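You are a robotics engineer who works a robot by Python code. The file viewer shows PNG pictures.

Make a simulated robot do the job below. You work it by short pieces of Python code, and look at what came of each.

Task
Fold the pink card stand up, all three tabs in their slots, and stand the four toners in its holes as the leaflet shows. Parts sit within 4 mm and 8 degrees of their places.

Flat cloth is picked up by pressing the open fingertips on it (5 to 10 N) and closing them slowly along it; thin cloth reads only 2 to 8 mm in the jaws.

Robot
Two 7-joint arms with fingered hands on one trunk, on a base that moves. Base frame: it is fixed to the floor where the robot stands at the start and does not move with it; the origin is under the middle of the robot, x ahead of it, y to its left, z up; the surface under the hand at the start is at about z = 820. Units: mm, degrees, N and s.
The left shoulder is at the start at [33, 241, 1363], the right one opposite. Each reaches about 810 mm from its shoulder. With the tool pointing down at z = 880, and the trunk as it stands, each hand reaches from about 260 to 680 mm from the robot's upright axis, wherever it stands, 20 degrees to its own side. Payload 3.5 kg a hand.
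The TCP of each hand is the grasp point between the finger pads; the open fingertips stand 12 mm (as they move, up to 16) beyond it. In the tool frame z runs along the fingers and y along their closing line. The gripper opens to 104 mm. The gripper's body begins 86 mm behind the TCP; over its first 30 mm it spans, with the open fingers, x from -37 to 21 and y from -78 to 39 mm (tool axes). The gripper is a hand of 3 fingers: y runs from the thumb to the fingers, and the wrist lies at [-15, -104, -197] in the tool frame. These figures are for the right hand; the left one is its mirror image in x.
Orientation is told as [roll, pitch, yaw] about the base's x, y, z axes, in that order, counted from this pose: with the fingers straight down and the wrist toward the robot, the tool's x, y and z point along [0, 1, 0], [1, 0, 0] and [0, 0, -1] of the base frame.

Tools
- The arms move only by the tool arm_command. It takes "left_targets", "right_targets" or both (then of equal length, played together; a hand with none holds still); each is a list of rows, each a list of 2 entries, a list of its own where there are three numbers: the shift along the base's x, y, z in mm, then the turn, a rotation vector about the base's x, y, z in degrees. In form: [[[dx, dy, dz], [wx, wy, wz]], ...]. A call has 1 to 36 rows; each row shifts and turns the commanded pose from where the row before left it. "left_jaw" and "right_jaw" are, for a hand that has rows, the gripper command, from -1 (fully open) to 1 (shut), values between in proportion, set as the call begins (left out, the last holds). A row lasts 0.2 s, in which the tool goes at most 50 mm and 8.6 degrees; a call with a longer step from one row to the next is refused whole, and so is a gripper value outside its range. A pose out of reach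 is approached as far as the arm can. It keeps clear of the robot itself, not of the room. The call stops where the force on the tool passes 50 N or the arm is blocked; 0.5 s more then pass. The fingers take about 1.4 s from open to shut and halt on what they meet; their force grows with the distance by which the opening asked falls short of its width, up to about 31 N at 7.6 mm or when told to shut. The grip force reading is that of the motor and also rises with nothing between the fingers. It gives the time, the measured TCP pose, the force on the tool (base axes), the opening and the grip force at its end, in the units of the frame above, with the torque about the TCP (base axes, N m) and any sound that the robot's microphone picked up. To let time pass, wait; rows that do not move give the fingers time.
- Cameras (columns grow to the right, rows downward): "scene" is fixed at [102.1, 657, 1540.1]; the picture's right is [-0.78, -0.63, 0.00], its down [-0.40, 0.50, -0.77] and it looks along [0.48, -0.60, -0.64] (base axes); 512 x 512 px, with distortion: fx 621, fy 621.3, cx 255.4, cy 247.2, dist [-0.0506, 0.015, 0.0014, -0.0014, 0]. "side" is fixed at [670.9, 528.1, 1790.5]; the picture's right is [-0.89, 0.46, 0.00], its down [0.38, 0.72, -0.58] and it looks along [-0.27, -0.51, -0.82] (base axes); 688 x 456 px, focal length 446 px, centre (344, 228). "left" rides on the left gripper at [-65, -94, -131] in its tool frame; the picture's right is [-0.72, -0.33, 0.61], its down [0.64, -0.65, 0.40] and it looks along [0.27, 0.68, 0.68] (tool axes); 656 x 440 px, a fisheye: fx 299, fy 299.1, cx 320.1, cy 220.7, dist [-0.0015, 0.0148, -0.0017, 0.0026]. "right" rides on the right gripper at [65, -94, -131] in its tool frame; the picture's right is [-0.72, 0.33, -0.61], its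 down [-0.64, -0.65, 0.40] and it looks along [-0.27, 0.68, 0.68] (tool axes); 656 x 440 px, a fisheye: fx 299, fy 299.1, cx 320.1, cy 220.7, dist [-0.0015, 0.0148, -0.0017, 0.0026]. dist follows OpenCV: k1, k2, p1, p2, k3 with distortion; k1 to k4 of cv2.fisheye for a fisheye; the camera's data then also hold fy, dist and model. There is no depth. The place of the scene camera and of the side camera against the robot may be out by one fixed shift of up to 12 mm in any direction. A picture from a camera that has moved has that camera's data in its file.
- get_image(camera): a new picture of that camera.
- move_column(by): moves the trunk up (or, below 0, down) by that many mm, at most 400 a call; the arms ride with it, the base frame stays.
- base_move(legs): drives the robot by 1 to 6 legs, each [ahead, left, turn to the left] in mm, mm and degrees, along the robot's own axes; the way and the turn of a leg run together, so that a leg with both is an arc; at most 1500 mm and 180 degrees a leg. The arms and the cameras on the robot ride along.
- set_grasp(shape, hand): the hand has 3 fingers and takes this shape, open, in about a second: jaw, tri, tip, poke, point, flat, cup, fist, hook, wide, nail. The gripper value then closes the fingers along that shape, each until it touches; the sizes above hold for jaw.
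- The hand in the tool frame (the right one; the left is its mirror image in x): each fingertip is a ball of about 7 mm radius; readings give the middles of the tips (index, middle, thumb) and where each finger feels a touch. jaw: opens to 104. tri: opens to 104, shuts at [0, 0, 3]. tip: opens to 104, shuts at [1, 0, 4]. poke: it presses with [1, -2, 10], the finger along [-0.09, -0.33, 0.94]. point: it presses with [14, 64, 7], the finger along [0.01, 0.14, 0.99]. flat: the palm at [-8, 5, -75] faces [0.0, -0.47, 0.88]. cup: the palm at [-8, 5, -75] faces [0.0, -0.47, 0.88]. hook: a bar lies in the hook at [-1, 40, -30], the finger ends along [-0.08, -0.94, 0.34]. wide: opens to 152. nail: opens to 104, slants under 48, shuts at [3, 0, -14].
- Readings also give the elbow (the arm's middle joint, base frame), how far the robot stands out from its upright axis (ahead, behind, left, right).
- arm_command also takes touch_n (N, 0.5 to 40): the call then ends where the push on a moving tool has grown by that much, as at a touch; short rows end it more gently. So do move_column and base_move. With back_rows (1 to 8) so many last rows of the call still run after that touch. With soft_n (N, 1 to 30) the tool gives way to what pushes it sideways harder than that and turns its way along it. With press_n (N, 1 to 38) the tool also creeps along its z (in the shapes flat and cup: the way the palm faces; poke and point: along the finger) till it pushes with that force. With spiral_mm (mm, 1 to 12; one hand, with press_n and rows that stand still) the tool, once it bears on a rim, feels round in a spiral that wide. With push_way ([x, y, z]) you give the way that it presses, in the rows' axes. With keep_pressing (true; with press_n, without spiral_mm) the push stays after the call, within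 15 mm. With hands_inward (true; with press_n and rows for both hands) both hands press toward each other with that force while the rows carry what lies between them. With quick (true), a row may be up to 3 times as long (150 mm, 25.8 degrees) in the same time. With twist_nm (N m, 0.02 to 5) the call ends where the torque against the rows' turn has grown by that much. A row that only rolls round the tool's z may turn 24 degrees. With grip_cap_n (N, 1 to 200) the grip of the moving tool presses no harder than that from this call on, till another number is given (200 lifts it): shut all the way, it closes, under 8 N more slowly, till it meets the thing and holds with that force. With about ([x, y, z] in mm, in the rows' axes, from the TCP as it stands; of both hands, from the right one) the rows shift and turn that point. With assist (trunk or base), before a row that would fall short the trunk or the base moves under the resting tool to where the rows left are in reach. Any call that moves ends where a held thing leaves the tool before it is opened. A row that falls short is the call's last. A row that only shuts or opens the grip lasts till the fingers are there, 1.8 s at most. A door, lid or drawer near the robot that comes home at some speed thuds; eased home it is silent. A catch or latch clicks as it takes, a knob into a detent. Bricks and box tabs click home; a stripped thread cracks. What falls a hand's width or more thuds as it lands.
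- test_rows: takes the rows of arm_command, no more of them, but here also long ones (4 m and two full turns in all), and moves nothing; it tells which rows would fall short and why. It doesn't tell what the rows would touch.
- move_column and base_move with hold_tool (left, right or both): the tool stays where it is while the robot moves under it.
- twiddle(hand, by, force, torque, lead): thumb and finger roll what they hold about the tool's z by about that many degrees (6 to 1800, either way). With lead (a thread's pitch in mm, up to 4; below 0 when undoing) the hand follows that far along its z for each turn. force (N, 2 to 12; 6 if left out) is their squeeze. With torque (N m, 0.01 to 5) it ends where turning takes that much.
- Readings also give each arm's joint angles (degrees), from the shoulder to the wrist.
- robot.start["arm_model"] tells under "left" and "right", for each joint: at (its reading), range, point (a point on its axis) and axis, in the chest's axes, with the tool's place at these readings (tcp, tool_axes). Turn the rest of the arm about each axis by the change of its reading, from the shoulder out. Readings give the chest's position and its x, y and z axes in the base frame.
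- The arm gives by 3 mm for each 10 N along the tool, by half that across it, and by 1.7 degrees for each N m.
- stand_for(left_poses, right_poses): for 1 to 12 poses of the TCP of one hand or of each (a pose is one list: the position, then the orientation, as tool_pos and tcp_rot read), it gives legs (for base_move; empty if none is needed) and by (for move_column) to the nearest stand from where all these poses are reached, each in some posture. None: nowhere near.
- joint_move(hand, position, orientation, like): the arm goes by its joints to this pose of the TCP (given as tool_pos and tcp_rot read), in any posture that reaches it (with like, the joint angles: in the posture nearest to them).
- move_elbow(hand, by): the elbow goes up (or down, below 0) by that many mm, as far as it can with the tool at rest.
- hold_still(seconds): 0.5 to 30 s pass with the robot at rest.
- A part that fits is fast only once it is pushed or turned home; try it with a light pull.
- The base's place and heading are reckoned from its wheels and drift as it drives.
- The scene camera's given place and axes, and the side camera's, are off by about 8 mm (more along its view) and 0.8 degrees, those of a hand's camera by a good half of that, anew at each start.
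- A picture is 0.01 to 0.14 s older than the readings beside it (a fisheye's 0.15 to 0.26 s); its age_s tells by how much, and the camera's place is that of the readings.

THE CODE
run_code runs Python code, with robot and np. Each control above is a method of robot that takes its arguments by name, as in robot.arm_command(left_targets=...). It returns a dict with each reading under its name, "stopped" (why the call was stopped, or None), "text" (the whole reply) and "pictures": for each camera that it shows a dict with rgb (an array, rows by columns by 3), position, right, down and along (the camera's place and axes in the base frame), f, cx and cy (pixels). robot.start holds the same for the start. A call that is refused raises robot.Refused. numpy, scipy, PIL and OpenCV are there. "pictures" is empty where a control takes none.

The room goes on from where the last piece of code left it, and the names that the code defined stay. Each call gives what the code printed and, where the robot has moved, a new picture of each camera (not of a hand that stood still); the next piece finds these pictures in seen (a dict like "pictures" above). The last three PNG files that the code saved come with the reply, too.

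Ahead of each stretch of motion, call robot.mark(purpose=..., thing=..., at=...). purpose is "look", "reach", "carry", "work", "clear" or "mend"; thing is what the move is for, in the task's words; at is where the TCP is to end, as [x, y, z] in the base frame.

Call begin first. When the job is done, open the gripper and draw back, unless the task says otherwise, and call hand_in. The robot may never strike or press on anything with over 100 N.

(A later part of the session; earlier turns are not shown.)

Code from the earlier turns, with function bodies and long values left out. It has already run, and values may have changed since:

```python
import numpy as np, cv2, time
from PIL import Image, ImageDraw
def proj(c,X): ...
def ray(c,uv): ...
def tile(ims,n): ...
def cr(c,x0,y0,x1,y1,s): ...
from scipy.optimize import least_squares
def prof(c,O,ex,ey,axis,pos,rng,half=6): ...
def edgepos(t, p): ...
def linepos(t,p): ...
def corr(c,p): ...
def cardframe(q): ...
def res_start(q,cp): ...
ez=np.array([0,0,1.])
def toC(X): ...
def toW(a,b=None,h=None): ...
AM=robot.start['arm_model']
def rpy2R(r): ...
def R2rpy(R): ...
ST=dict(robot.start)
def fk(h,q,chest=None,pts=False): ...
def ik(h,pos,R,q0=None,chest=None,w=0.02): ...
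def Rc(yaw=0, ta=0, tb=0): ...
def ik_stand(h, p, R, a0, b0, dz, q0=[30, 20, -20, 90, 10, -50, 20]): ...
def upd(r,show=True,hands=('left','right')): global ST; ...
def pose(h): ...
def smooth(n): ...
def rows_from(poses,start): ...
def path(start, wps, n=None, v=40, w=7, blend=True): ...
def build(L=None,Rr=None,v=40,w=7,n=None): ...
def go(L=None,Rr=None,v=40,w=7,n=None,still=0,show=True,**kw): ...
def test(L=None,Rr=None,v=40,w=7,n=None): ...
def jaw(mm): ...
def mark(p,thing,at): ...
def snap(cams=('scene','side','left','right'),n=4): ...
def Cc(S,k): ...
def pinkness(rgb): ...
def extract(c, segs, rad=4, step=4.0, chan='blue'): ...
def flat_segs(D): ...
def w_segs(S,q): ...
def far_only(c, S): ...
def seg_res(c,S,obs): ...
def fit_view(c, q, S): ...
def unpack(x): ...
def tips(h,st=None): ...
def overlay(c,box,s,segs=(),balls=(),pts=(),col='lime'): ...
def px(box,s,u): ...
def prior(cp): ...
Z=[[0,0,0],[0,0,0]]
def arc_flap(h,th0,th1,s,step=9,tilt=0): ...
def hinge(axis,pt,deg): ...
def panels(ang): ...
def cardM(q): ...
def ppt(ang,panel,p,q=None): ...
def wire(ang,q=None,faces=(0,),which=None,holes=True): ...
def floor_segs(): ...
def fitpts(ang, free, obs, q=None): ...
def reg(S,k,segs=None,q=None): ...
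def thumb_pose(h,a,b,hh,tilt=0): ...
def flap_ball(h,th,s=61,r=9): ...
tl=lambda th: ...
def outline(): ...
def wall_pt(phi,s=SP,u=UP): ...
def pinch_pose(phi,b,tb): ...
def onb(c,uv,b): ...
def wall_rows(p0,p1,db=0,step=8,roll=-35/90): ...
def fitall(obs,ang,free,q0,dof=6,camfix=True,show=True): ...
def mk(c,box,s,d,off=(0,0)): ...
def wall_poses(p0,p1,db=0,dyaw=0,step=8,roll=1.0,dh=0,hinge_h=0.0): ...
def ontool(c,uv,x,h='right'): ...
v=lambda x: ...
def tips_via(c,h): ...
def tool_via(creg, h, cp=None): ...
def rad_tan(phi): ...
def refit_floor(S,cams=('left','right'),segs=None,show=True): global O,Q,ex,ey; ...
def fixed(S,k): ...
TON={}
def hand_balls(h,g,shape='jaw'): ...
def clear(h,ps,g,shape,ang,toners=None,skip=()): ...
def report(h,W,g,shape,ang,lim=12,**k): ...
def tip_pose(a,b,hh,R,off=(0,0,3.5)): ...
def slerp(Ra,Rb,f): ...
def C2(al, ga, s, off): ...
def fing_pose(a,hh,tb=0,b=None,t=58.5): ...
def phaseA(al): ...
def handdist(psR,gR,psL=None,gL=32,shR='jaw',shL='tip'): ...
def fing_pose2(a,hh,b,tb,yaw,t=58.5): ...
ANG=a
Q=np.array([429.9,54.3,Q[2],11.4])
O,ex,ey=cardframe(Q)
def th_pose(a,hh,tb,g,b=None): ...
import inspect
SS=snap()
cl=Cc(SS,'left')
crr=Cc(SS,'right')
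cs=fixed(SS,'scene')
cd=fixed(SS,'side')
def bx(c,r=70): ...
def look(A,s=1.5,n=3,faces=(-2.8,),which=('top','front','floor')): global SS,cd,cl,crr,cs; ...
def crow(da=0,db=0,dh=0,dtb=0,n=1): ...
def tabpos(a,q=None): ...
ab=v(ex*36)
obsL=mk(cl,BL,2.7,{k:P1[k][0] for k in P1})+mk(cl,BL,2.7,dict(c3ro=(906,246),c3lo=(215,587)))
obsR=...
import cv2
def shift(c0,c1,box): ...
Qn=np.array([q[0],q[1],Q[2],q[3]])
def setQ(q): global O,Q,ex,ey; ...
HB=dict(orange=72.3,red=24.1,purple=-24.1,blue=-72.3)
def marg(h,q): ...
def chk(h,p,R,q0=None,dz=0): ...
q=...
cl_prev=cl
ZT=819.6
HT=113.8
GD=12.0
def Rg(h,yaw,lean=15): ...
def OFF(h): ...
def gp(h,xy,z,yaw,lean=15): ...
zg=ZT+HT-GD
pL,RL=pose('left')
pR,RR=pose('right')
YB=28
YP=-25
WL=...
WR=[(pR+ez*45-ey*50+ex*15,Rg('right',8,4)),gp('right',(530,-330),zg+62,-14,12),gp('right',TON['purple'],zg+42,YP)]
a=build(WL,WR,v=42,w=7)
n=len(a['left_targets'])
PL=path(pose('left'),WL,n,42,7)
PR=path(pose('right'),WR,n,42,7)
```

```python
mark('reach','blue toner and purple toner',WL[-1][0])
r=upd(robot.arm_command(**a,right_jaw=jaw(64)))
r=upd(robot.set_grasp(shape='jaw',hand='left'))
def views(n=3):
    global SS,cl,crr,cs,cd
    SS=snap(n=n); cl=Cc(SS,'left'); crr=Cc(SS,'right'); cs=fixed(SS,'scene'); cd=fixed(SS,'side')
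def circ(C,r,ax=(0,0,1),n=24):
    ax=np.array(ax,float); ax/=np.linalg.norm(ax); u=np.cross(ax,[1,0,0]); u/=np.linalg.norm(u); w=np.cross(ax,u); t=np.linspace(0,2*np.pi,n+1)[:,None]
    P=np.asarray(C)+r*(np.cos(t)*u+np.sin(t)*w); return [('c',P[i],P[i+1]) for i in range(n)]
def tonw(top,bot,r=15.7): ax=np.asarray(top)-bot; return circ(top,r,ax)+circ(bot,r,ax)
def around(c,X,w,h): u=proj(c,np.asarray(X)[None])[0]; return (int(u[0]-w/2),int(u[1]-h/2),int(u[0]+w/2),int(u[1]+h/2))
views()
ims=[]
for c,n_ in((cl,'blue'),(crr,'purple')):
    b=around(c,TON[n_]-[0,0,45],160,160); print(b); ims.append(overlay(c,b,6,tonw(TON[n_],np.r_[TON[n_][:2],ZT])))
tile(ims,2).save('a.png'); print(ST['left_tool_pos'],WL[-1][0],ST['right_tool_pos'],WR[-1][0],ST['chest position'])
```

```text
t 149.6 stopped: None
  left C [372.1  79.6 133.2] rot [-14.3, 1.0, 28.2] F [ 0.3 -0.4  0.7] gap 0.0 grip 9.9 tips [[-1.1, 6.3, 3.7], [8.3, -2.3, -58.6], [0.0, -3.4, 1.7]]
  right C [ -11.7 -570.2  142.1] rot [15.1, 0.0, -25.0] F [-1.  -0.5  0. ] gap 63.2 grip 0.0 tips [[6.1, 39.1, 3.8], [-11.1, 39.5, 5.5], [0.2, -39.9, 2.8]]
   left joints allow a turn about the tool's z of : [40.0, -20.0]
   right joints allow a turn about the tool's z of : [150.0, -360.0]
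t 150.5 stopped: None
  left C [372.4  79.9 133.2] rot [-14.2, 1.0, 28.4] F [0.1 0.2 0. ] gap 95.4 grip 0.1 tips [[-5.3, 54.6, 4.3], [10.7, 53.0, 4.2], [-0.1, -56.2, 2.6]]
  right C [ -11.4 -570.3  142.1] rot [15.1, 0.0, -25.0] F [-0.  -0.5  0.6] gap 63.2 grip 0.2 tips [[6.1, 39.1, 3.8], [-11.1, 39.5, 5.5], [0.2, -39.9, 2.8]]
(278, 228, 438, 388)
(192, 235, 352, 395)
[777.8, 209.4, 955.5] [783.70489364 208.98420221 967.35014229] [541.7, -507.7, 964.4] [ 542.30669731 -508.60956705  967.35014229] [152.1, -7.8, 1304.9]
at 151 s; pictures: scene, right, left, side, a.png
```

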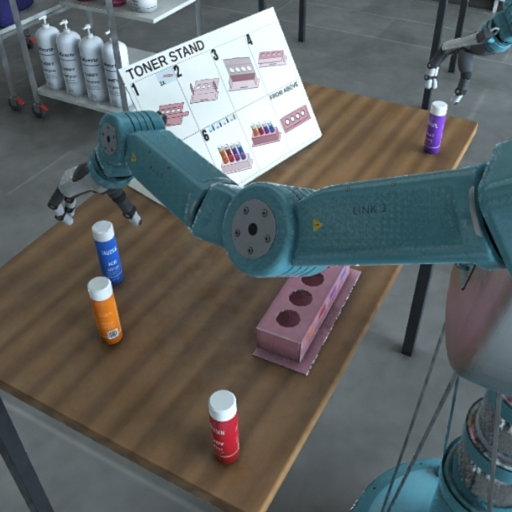

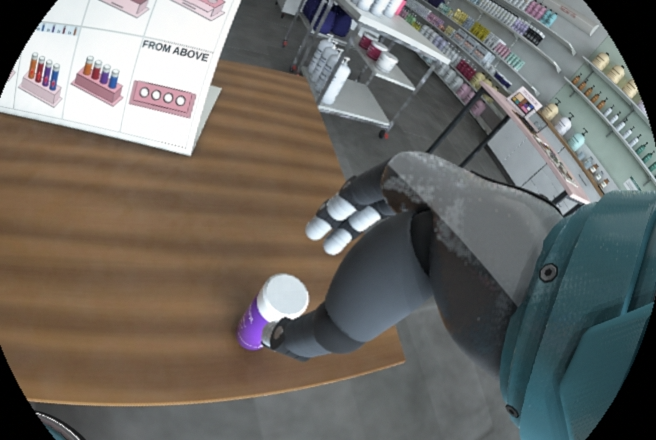

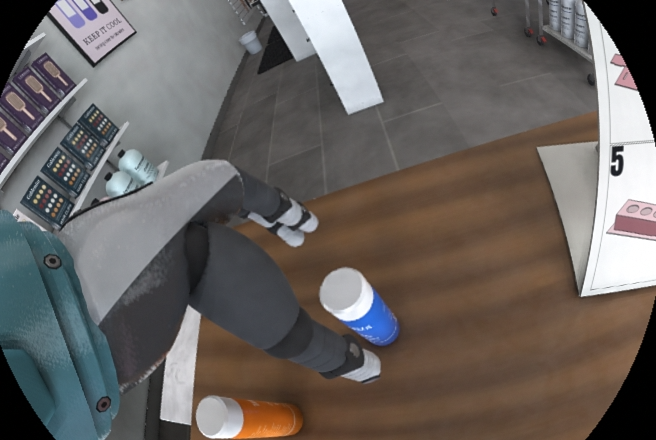

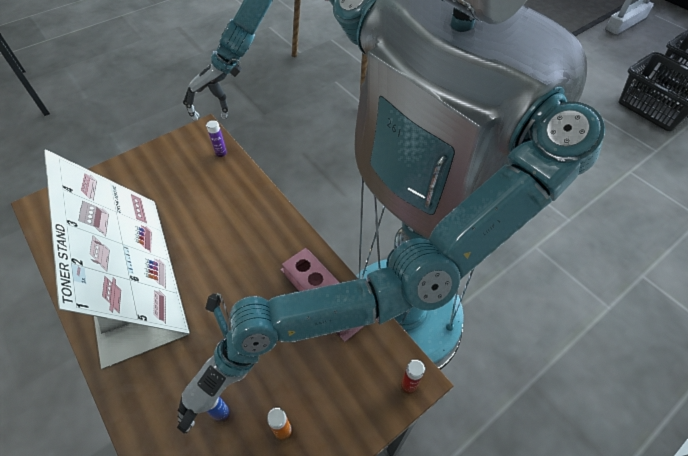

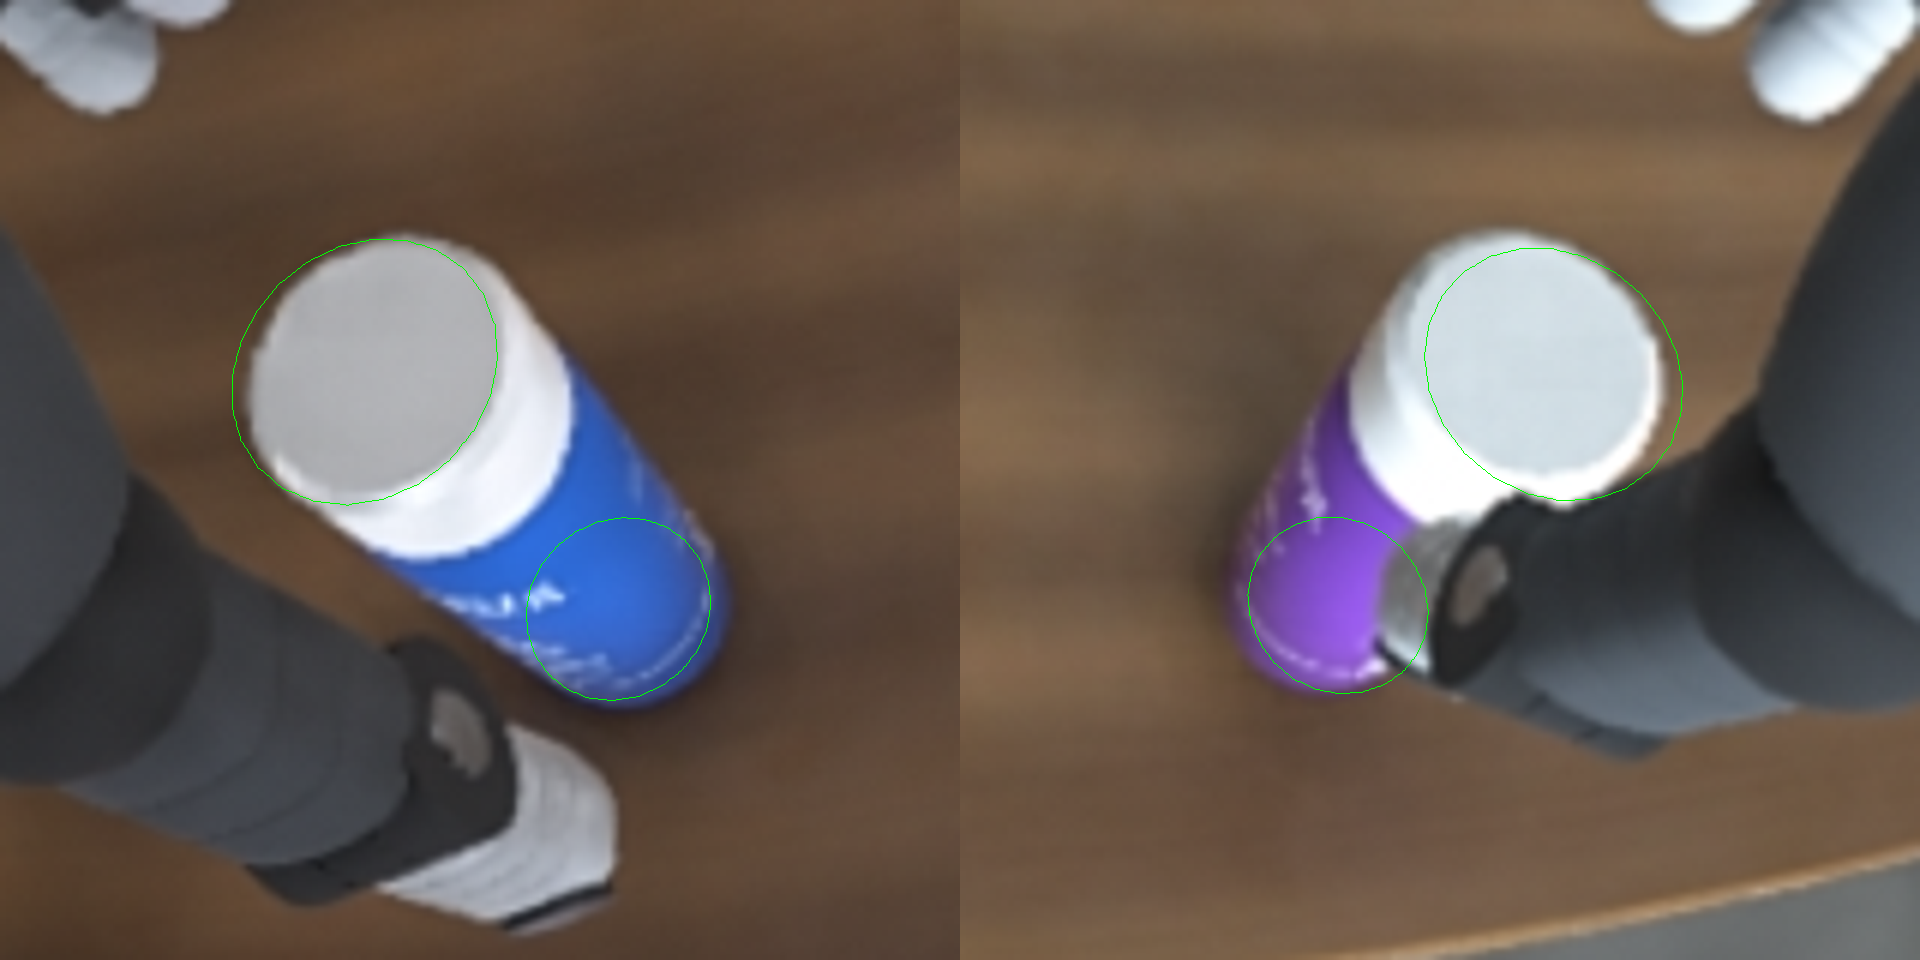

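```python
from scipy.ndimage import map_coordinates, gaussian_filter
TR=15.7; TE_=2.0
def frame(ax):
    ax=np.asarray(ax,float); ax=ax/np.linalg.norm(ax); u=np.cross(ax,[1,0,0]); u/=np.linalg.norm(u); return u,np.cross(ax,u),ax
def sdf_t(X,bot,ax,R,H,e=TE_):
    Y=X-bot; z=Y@ax; rr=np.linalg.norm(Y-z[...,None]*ax,axis=-1)
    d=np.stack([rr-(R-e),np.abs(z-H/2)-(H/2-e)],-1); return np.linalg.norm(np.maximum(d,0),axis=-1)+np.minimum(d.max(-1),0)-e
def raydist(c,uv,bot,ax,R,H):
    d=ray(c,uv); o=np.asarray(c['position'],float); t0=np.linalg.norm(bot+ax*H/2-o); t=np.linspace(t0-75,t0+75,301)
    return sdf_t(o+d[:,None]*t[None,:,None],bot,ax,R,H).min(1)
def sil(c,bot,ax,R,H,n=90):
    u,w,ax=frame(ax); t=np.linspace(0,2*np.pi,72,endpoint=False)[:,None]; S=8; m=np.zeros((c['rgb'].shape[0]*S,c['rgb'].shape[1]*S),np.uint8)
    zs=[(0,R-TE_),(0.6,R-0.6)]+[(z,R) for z in np.linspace(TE_,H-TE_,14)]+[(H-0.6,R-0.6),(H,R-TE_)]
    rings=[(proj(c,bot+ax*z+r*(np.cos(t)*u+np.sin(t)*w))+.5)*S-.5 for z,r in zs]
    for a,b in zip(rings,rings[1:]): cv2.fillConvexPoly(m,cv2.convexHull(np.round(np.r_[a,b]).astype(np.int32)),1)
    ct=max(cv2.findContours(m,cv2.RETR_EXTERNAL,cv2.CHAIN_APPROX_NONE)[0],key=len)[:,0].astype(float); L=len(ct); i=np.linspace(0,L,n,endpoint=False).astype(int)
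    P=(ct[i]+.5)/S-.5; T=ct[(i+12)%L]-ct[(i-12)%L]; N=np.c_[T[:,1],-T[:,0]]; N/=np.linalg.norm(N,axis=1)[:,None]
    if np.mean(np.sum((P-P.mean(0))*N,1))<0: N=-N
    return P,N
def samp(img,P): return np.stack([map_coordinates(img[...,k],[P[...,1],P[...,0]],order=1,mode='nearest') for k in range(3)],-1)
HUE=dict(blue=(205,235),purple=(255,290),red=(340,372),orange=(12,38))
def istoner(col,name):
    hsv=cv2.cvtColor(np.clip(col,0,255).astype(np.float32).reshape(-1,1,3)/255,cv2.COLOR_RGB2HSV)[:,0]; h=hsv[:,0]; lo,hi=HUE[name]
    body=(((h>lo)&(h<hi))|((h+360>lo)&(h+360<hi)))&(hsv[:,1]>(0.68 if name in('red','orange') else 0.42)); cap=(hsv[:,1]<0.16)&(hsv[:,2]>0.52)
    return body,cap
def edges_t(c,name,bot,ax,R,H,w=4,excl=None):
    img=c['rgb'].astype(np.float32); P,N=sil(c,bot,ax,R,H); s=np.arange(-w-3,w+3.01,.25); C=samp(img,P[:,None]+N[:,None]*s[None,:,None])
    G=np.linalg.norm(C[:,4:]-C[:,:-4],axis=2); sg=s[2:-2]; out=[]
    for i in range(len(P)):
        ok=np.abs(sg)<=w; b,cp=istoner(C[i],name); ins=b|cp
        cand=[j for j in range(1,len(sg)-1) if ok[j] and G[i,j]>=G[i,j-1] and G[i,j]>=G[i,j+1] and G[i,j]>10 and ins[max(j+2-7,0)] and not ins[min(j+2+7,len(s)-1)]]
        if cand:
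            j=max(cand,key=lambda j:G[i,j]); k=slice(max(j-4,0),j+5); ww=np.maximum(G[i,k]-.5*G[i,j],0); p=P[i]+N[i]*(sg[k]@ww/ww.sum())
            if excl is None or not excl(p): out.append(p)
    return np.array(out)
def fit_t(c,name,bot,ax=(0,0,1),mode='xy',R=None,H=None,excl=None,top=None,ws=(5,3,2)):
    bot=np.array(bot,float); ax=np.array(ax,float); ax/=np.linalg.norm(ax); R=TR if R is None else R; H=HT if H is None else H
    for w in ws:
        E=edges_t(c,name,bot,ax,R,H,w,excl); b0,a0,R0,H0=bot.copy(),ax.copy(),R,H
        def un(x):
            b=b0+[x[0],x[1],0]; a=a0; R_,H_=R0,H0
            if mode=='xyR': R_=R0+x[2]
            if mode=='xyRH': R_=R0+x[2]; H_=H0+x[3]
            if mode=='xyz': b=b+[0,0,x[2]]
            if mode in('tilt','free'):
                tp=b0+a0*H0+[x[2],x[3],x[4] if mode=='free' else 0]; b=b+[0,0,x[4] if mode=='free' else 0]; a=(tp-b)/np.linalg.norm(tp-b); b=tp-a*H0
            return b,a,R_,H_
        nx=dict(xy=2,xyR=3,xyRH=4,xyz=3,tilt=4,free=5)[mode]
        s=least_squares(lambda x:raydist(c,E,*un(x)),np.zeros(nx),loss='cauchy',f_scale=.4,diff_step=None,x_scale=1.0); bot,ax,R,H=un(s.x)
    print(name,mode,'bot',np.round(bot,1),'top',np.round(bot+ax*H,1),'R',round(R,2),'H',round(H,1),'n',len(E),'med',round(float(np.median(np.abs(s.fun))),2))
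    return dict(bot=bot,ax=ax,R=R,H=H,E=E)
def show_t(c,f,size=160,s=6,segs=()):
    b=around(c,f['bot']+f['ax']*f['H']*.6,size,size); im=overlay(c,b,s,segs); d=ImageDraw.Draw(im); P,N=sil(c,f['bot'],f['ax'],f['R'],f['H'],200); tf=lambda u:(u+.5-[max(b[0],0),max(b[1],0)])*s
    d.line([tuple(p) for p in tf(np.r_[P,P[:1]])],fill='yellow')
    for p in tf(f['E']): d.ellipse([p[0]-2,p[1]-2,p[0]+2,p[1]+2],fill='red')
    return im
ims=[]; FT={}
for c,n_ in((cl,'blue'),(crr,'purple')):
    for m in('xyRH','xyR'): FT[n_]=fit_t(c,n_,np.r_[TON[n_][:2],ZT],mode=m)
    ims.append(show_t(c,FT[n_]))
tile(ims,2).save('a.png')
```

```text
blue xyRH bot [783.7 208.2 819.6] top [783.7 208.2 933.5] R 16.72 H 113.9 n 89 med 0.2
blue xyR bot [783.7 208.2 819.6] top [783.7 208.2 933.4] R 16.74 H 113.8 n 88 med 0.2
purple xyRH bot [ 543.3 -506.6  819.6] top [ 543.3 -506.6  933.7] R 16.66 H 114.1 n 63 med 0.16
purple xyR bot [ 543.4 -506.7  819.6] top [ 543.4 -506.7  933.4] R 16.71 H 113.8 n 63 med 0.17
at 151 s; pictures: a.png
```

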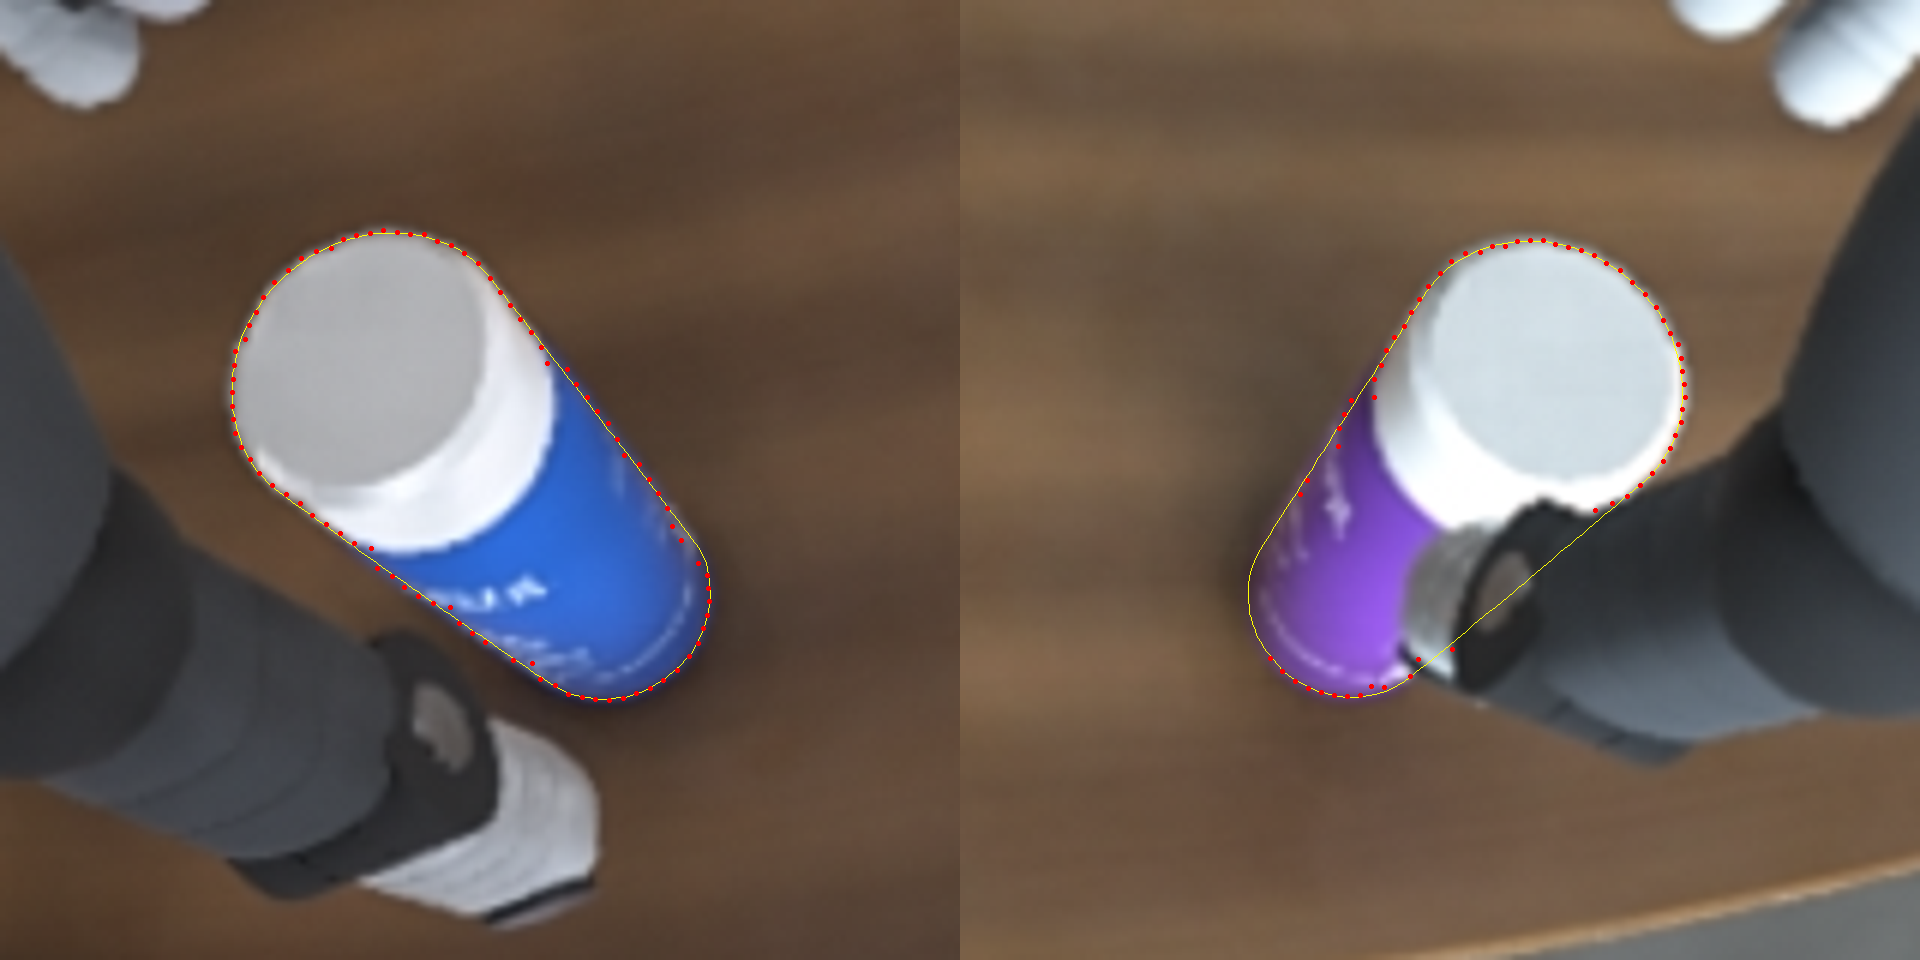

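```python
TR=16.75; GD=13; zg=ZT+HT-GD
print(ST['left_joint angles'],ST['right_joint angles'])
for n_ in FT: TON[n_]=FT[n_]['bot']+[0,0,HT]
GL=gp('left',TON['blue'],zg,YB); GR=gp('right',TON['purple'],zg,YP)
mark('reach','blue toner and purple toner',GL[0])
WL=[(np.r_[GL[0][:2],pose('left')[0][2]-10],GL[1]),GL]; WR=[GR]
r=go(WL,WR,n=4,left_jaw=jaw(62))
print(np.round(pose('left')[0]-GL[0],1),np.round(pose('right')[0]-GR[0],1),ST['left_joint angles'])
views()
ims=[]
for c,n_,h in((cl,'blue','left'),(crr,'purple','right')):
    FT[n_]=fit_t(c,n_,FT[n_]['bot'],mode='xy'); ims.append(show_t(c,FT[n_]))
    p,R=pose(h); print('  axis in tool frame',np.round((FT[n_]['bot']+[0,0,HT-GD]-p)@R,1),OFF(h))
tile(ims,2).save('a.png')
```

```text
[60.3, -1.0, -37.8, 42.4, 13.8, -57.6, 50.6] [61.8, 111.1, -101.9, 110.9, 33.1, -14.8, 90.3]
t 151.9 stopped: None
  left C [378.8  75.7 102.4] rot [-15.2, -0.2, 27.8] F [ 0.4 -0.6  0.1] gap 63.7 grip 1.6 tips [[-5.8, 38.0, 3.5], [10.8, 38.0, 3.4], [0.0, -40.2, 2.9]]
  right C [ -10.4 -566.6  103.8] rot [15.1, 0.0, -25.0] F [ 0.6 -0.   0.1] gap 63.2 grip 0.1 tips [[6.1, 39.1, 3.8], [-11.1, 39.5, 5.5], [0.2, -39.9, 2.8]]
   left joints allow a turn about the tool's z of : [30.0, -10.0]
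   right joints allow a turn about the tool's z of : [180.0, -360.0]
[ 1.5 -0.1  0.3] [-1.3  1.3  1.7] [62.0, -2.9, -42.7, 31.7, 16.9, -47.2, 51.9]
blue xy bot [781.6 208.1 819.6] top [781.6 208.1 933.4] R 16.75 H 113.8 n 72 med 0.36
  axis in tool frame [ 3.8 -2.3  3.4] [2.2 0.8 3.5]
purple xy bot [ 540.7 -504.3  819.6] top [ 540.7 -504.3  933.4] R 16.75 H 113.8 n 45 med 0.3
  axis in tool frame [-2.3 -1.   5.3] [-2.2  0.8  3.5]
at 152 s; pictures: scene, right, left, side, a.png
```

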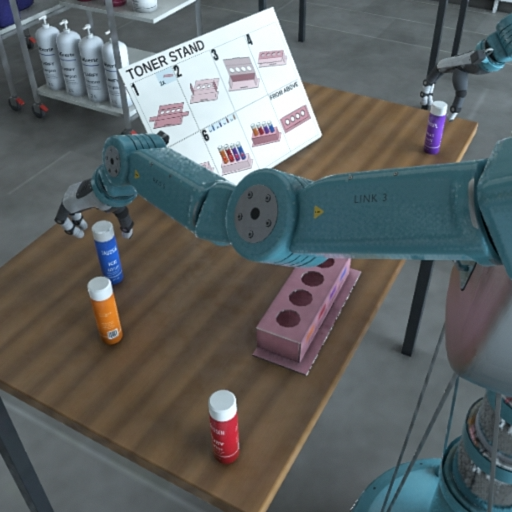

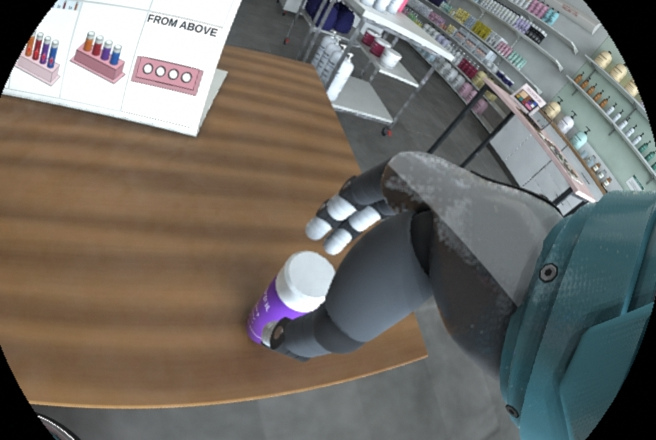

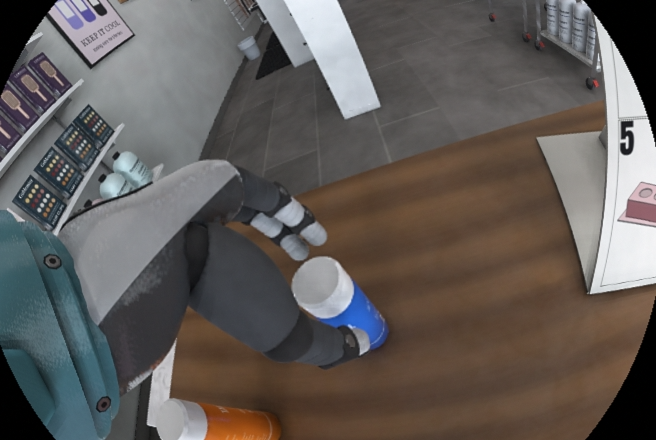

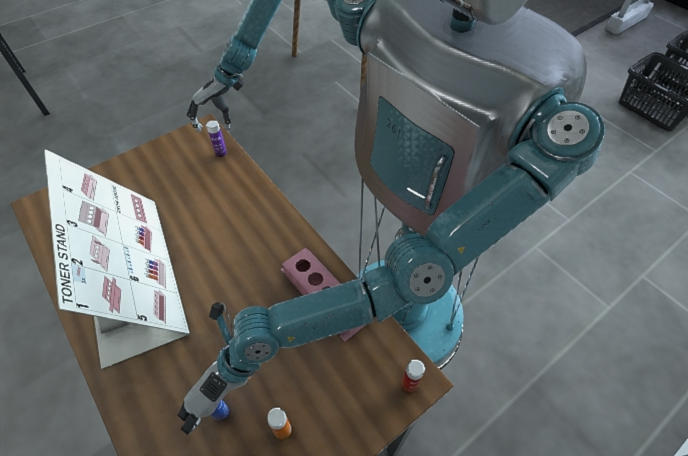

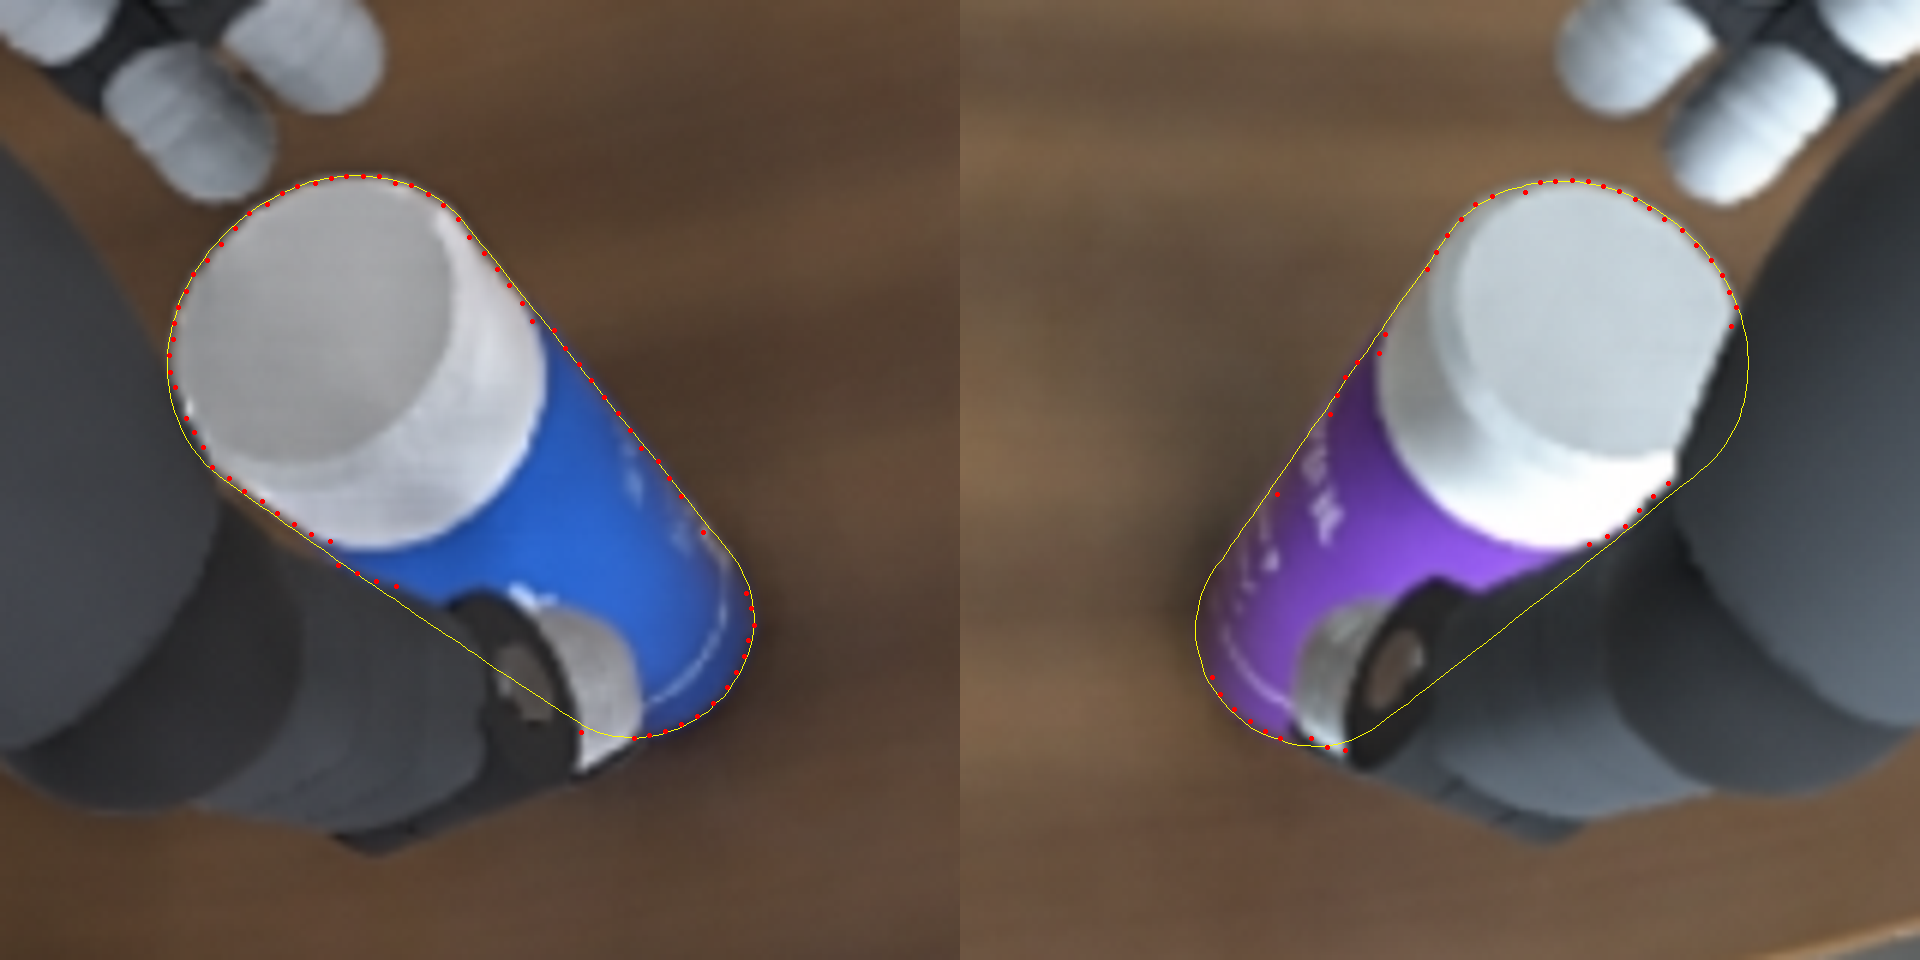

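```python
CAPH=24.; DRC=0.6
def sdf_c(X,bot,ax,R,z0,z1,e):
    Y=X-bot; z=Y@ax; rr=np.linalg.norm(Y-z[...,None]*ax,axis=-1)
    d=np.stack([rr-(R-e),np.abs(z-(z0+z1)/2)-((z1-z0)/2-e)],-1); return np.linalg.norm(np.maximum(d,0),axis=-1)+np.minimum(d.max(-1),0)-e
def sdf_t(X,bot,ax,R,H,e=TE_): return np.minimum(sdf_c(X,bot,ax,R,0,H-CAPH,1.5),sdf_c(X,bot,ax,R-DRC,10,H,e))
for DRC in(0.3,0.6,0.9):
    print(DRC)
    for c,n_,h in((cl,'blue','left'),(crr,'purple','right')):
        f=fit_t(c,n_,FT[n_]['bot'],mode='xyz',R=17.0); p,R=pose(h); print('  axis in tool frame',np.round((f['bot']+[0,0,HT-GD]-p)@R,1),OFF(h))
DRC=0.6
tile([overlay(c,around(c,pose(h)[0],150,150),6,balls=[(x,7) for x in tips(h)]) for c,h in((cl,'left'),(crr,'right'))],2).save('a.png')
```

```text
0.3
blue xyz bot [782.9 209.4 817.1] top [782.9 209.4 930.9] R 17.0 H 113.8 n 73 med 0.13
  axis in tool frame [ 5.  -0.7  5.7] [2.2 0.8 3.5]
purple xyz bot [ 542.4 -505.5  816.7] top [ 542.4 -505.5  930.5] R 17.0 H 113.8 n 48 med 0.18
  axis in tool frame [-3.4  1.1  8. ] [-2.2  0.8  3.5]
0.6
blue xyz bot [782.6 209.1 818. ] top [782.6 209.1 931.8] R 17.0 H 113.8 n 73 med 0.17
  axis in tool frame [ 4.6 -1.   4.8] [2.2 0.8 3.5]
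purple xyz bot [ 542.1 -505.1  817.7] top [ 542.1 -505.1  931.5] R 17.0 H 113.8 n 45 med 0.18
  axis in tool frame [-3.   0.7  7.1] [-2.2  0.8  3.5]
0.9
blue xyz bot [782.5 208.9 818.7] top [782.5 208.9 932.5] R 17.0 H 113.8 n 70 med 0.17
  axis in tool frame [ 4.4 -1.2  4.2] [2.2 0.8 3.5]
purple xyz bot [ 541.9 -504.9  818.6] top [ 541.9 -504.9  932.4] R 17.0 H 113.8 n 46 med 0.26
  axis in tool frame [-2.6  0.4  6.3] [-2.2  0.8  3.5]
at 152 s; pictures: a.png
```

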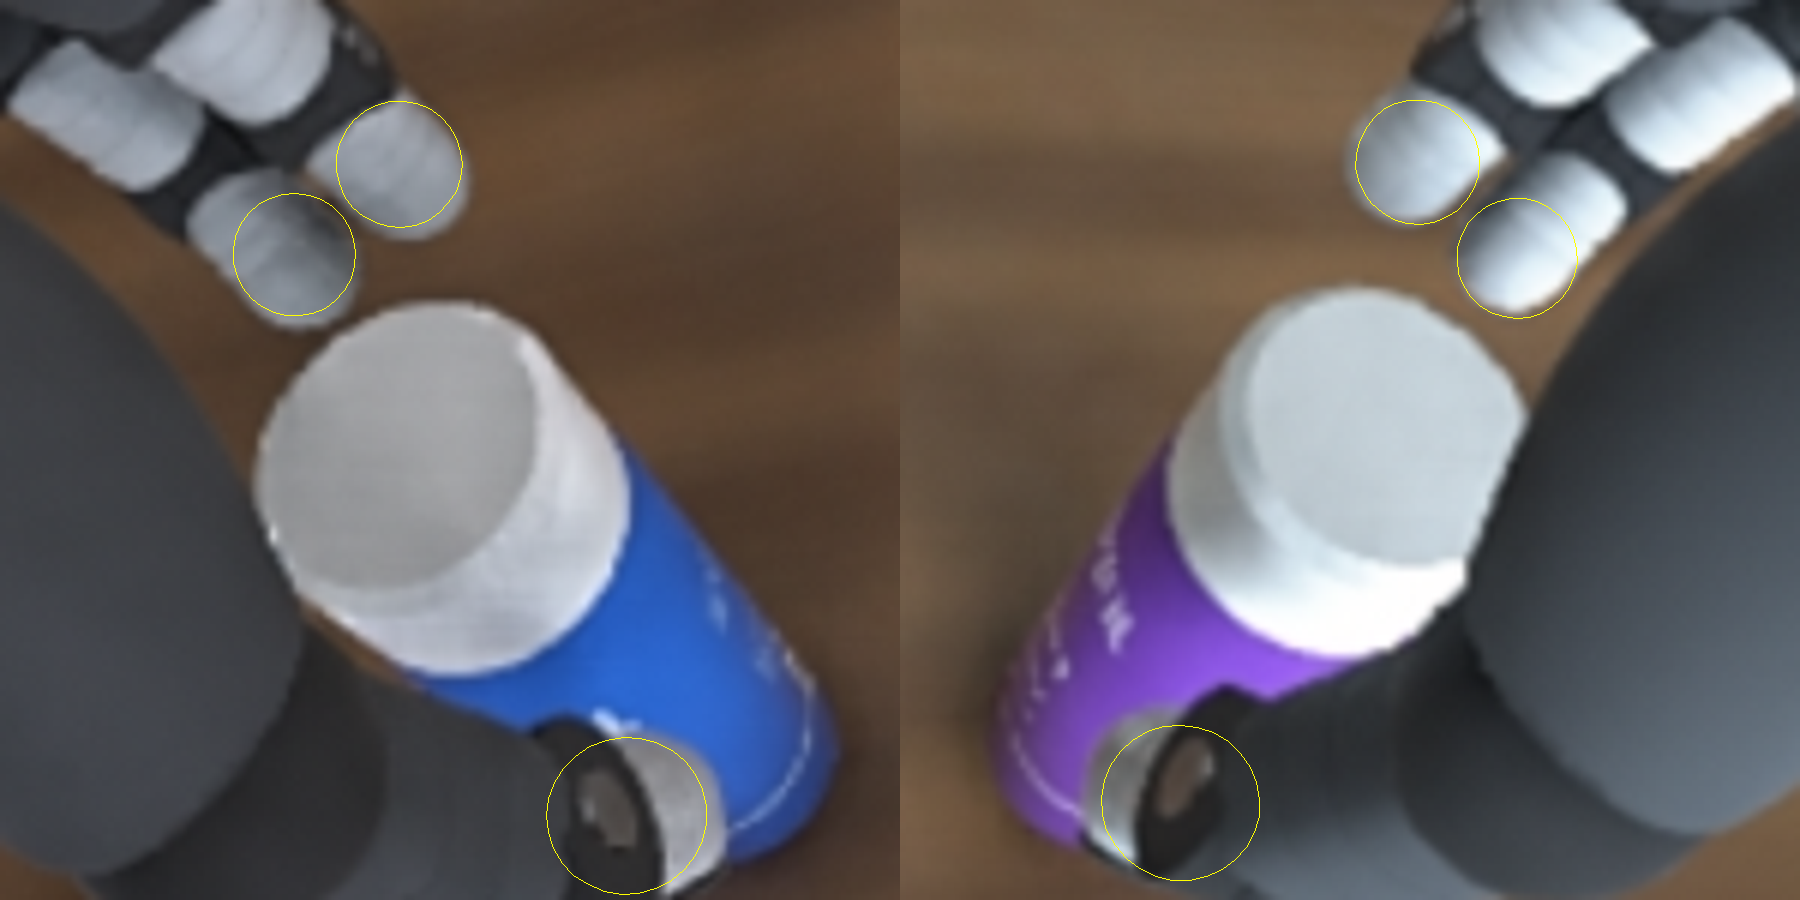

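```python
dl=pose('left')[1]@np.array([2.1,-1.8,1.4]); dr=pose('right')[1]@np.array([-0.6,0,3.4])
r=upd(robot.arm_command(left_targets=[[v(dl),[0,0,0]]]+[Z]*4,right_targets=[[v(dr),[0,0,0]]]+[Z]*4,left_jaw=1.0,right_jaw=1.0,grip_cap_n=7.5))
views()
tile([overlay(c,around(c,pose(h)[0]-[0,0,30],170,170),5.5,balls=[(x,7) for x in tips(h)]) for c,h in((cl,'left'),(crr,'right'))],2).save('a.png')
```

```text
t 153.5 stopped: None
  left C [377.   76.   99.3] rot [-15.2, -0.2, 27.8] F [ 1.3  0.3 -0.4] gap 25.8 grip 7.3 tips [[-6.0, 18.9, 4.2], [10.8, 18.9, 4.6], [-0.1, -25.0, 4.4]]
  right C [  -9.5 -567.1   99.8] rot [15.1, 0.0, -25.0] F [-0.7 -0.6  0.9] gap 27.1 grip 4.3 tips [[6.1, 18.8, 3.2], [-11.5, 19.6, 4.8], [-0.1, -25.4, 3.1]]
   left_mean force : [0.09, -0.09, -0.05]
   left_touch : [[-5.3, 12.5, 3.7], [9.6, 13.3, 4.5], [1.2, -19.3, 2.1]]
   right_mean force : [0.19, 0.01, -0.04]
   right_touch : [[2.9, 13.9, 4.1], [-8.8, 14.1, 4.9], [-1.7, -18.6, 3.5]]
   left joints allow a turn about the tool's z of : [30.0, -10.0]
   right joints allow a turn about the tool's z of : [180.0, -360.0]
at 154 s; pictures: scene, right, left, side, a.png
```

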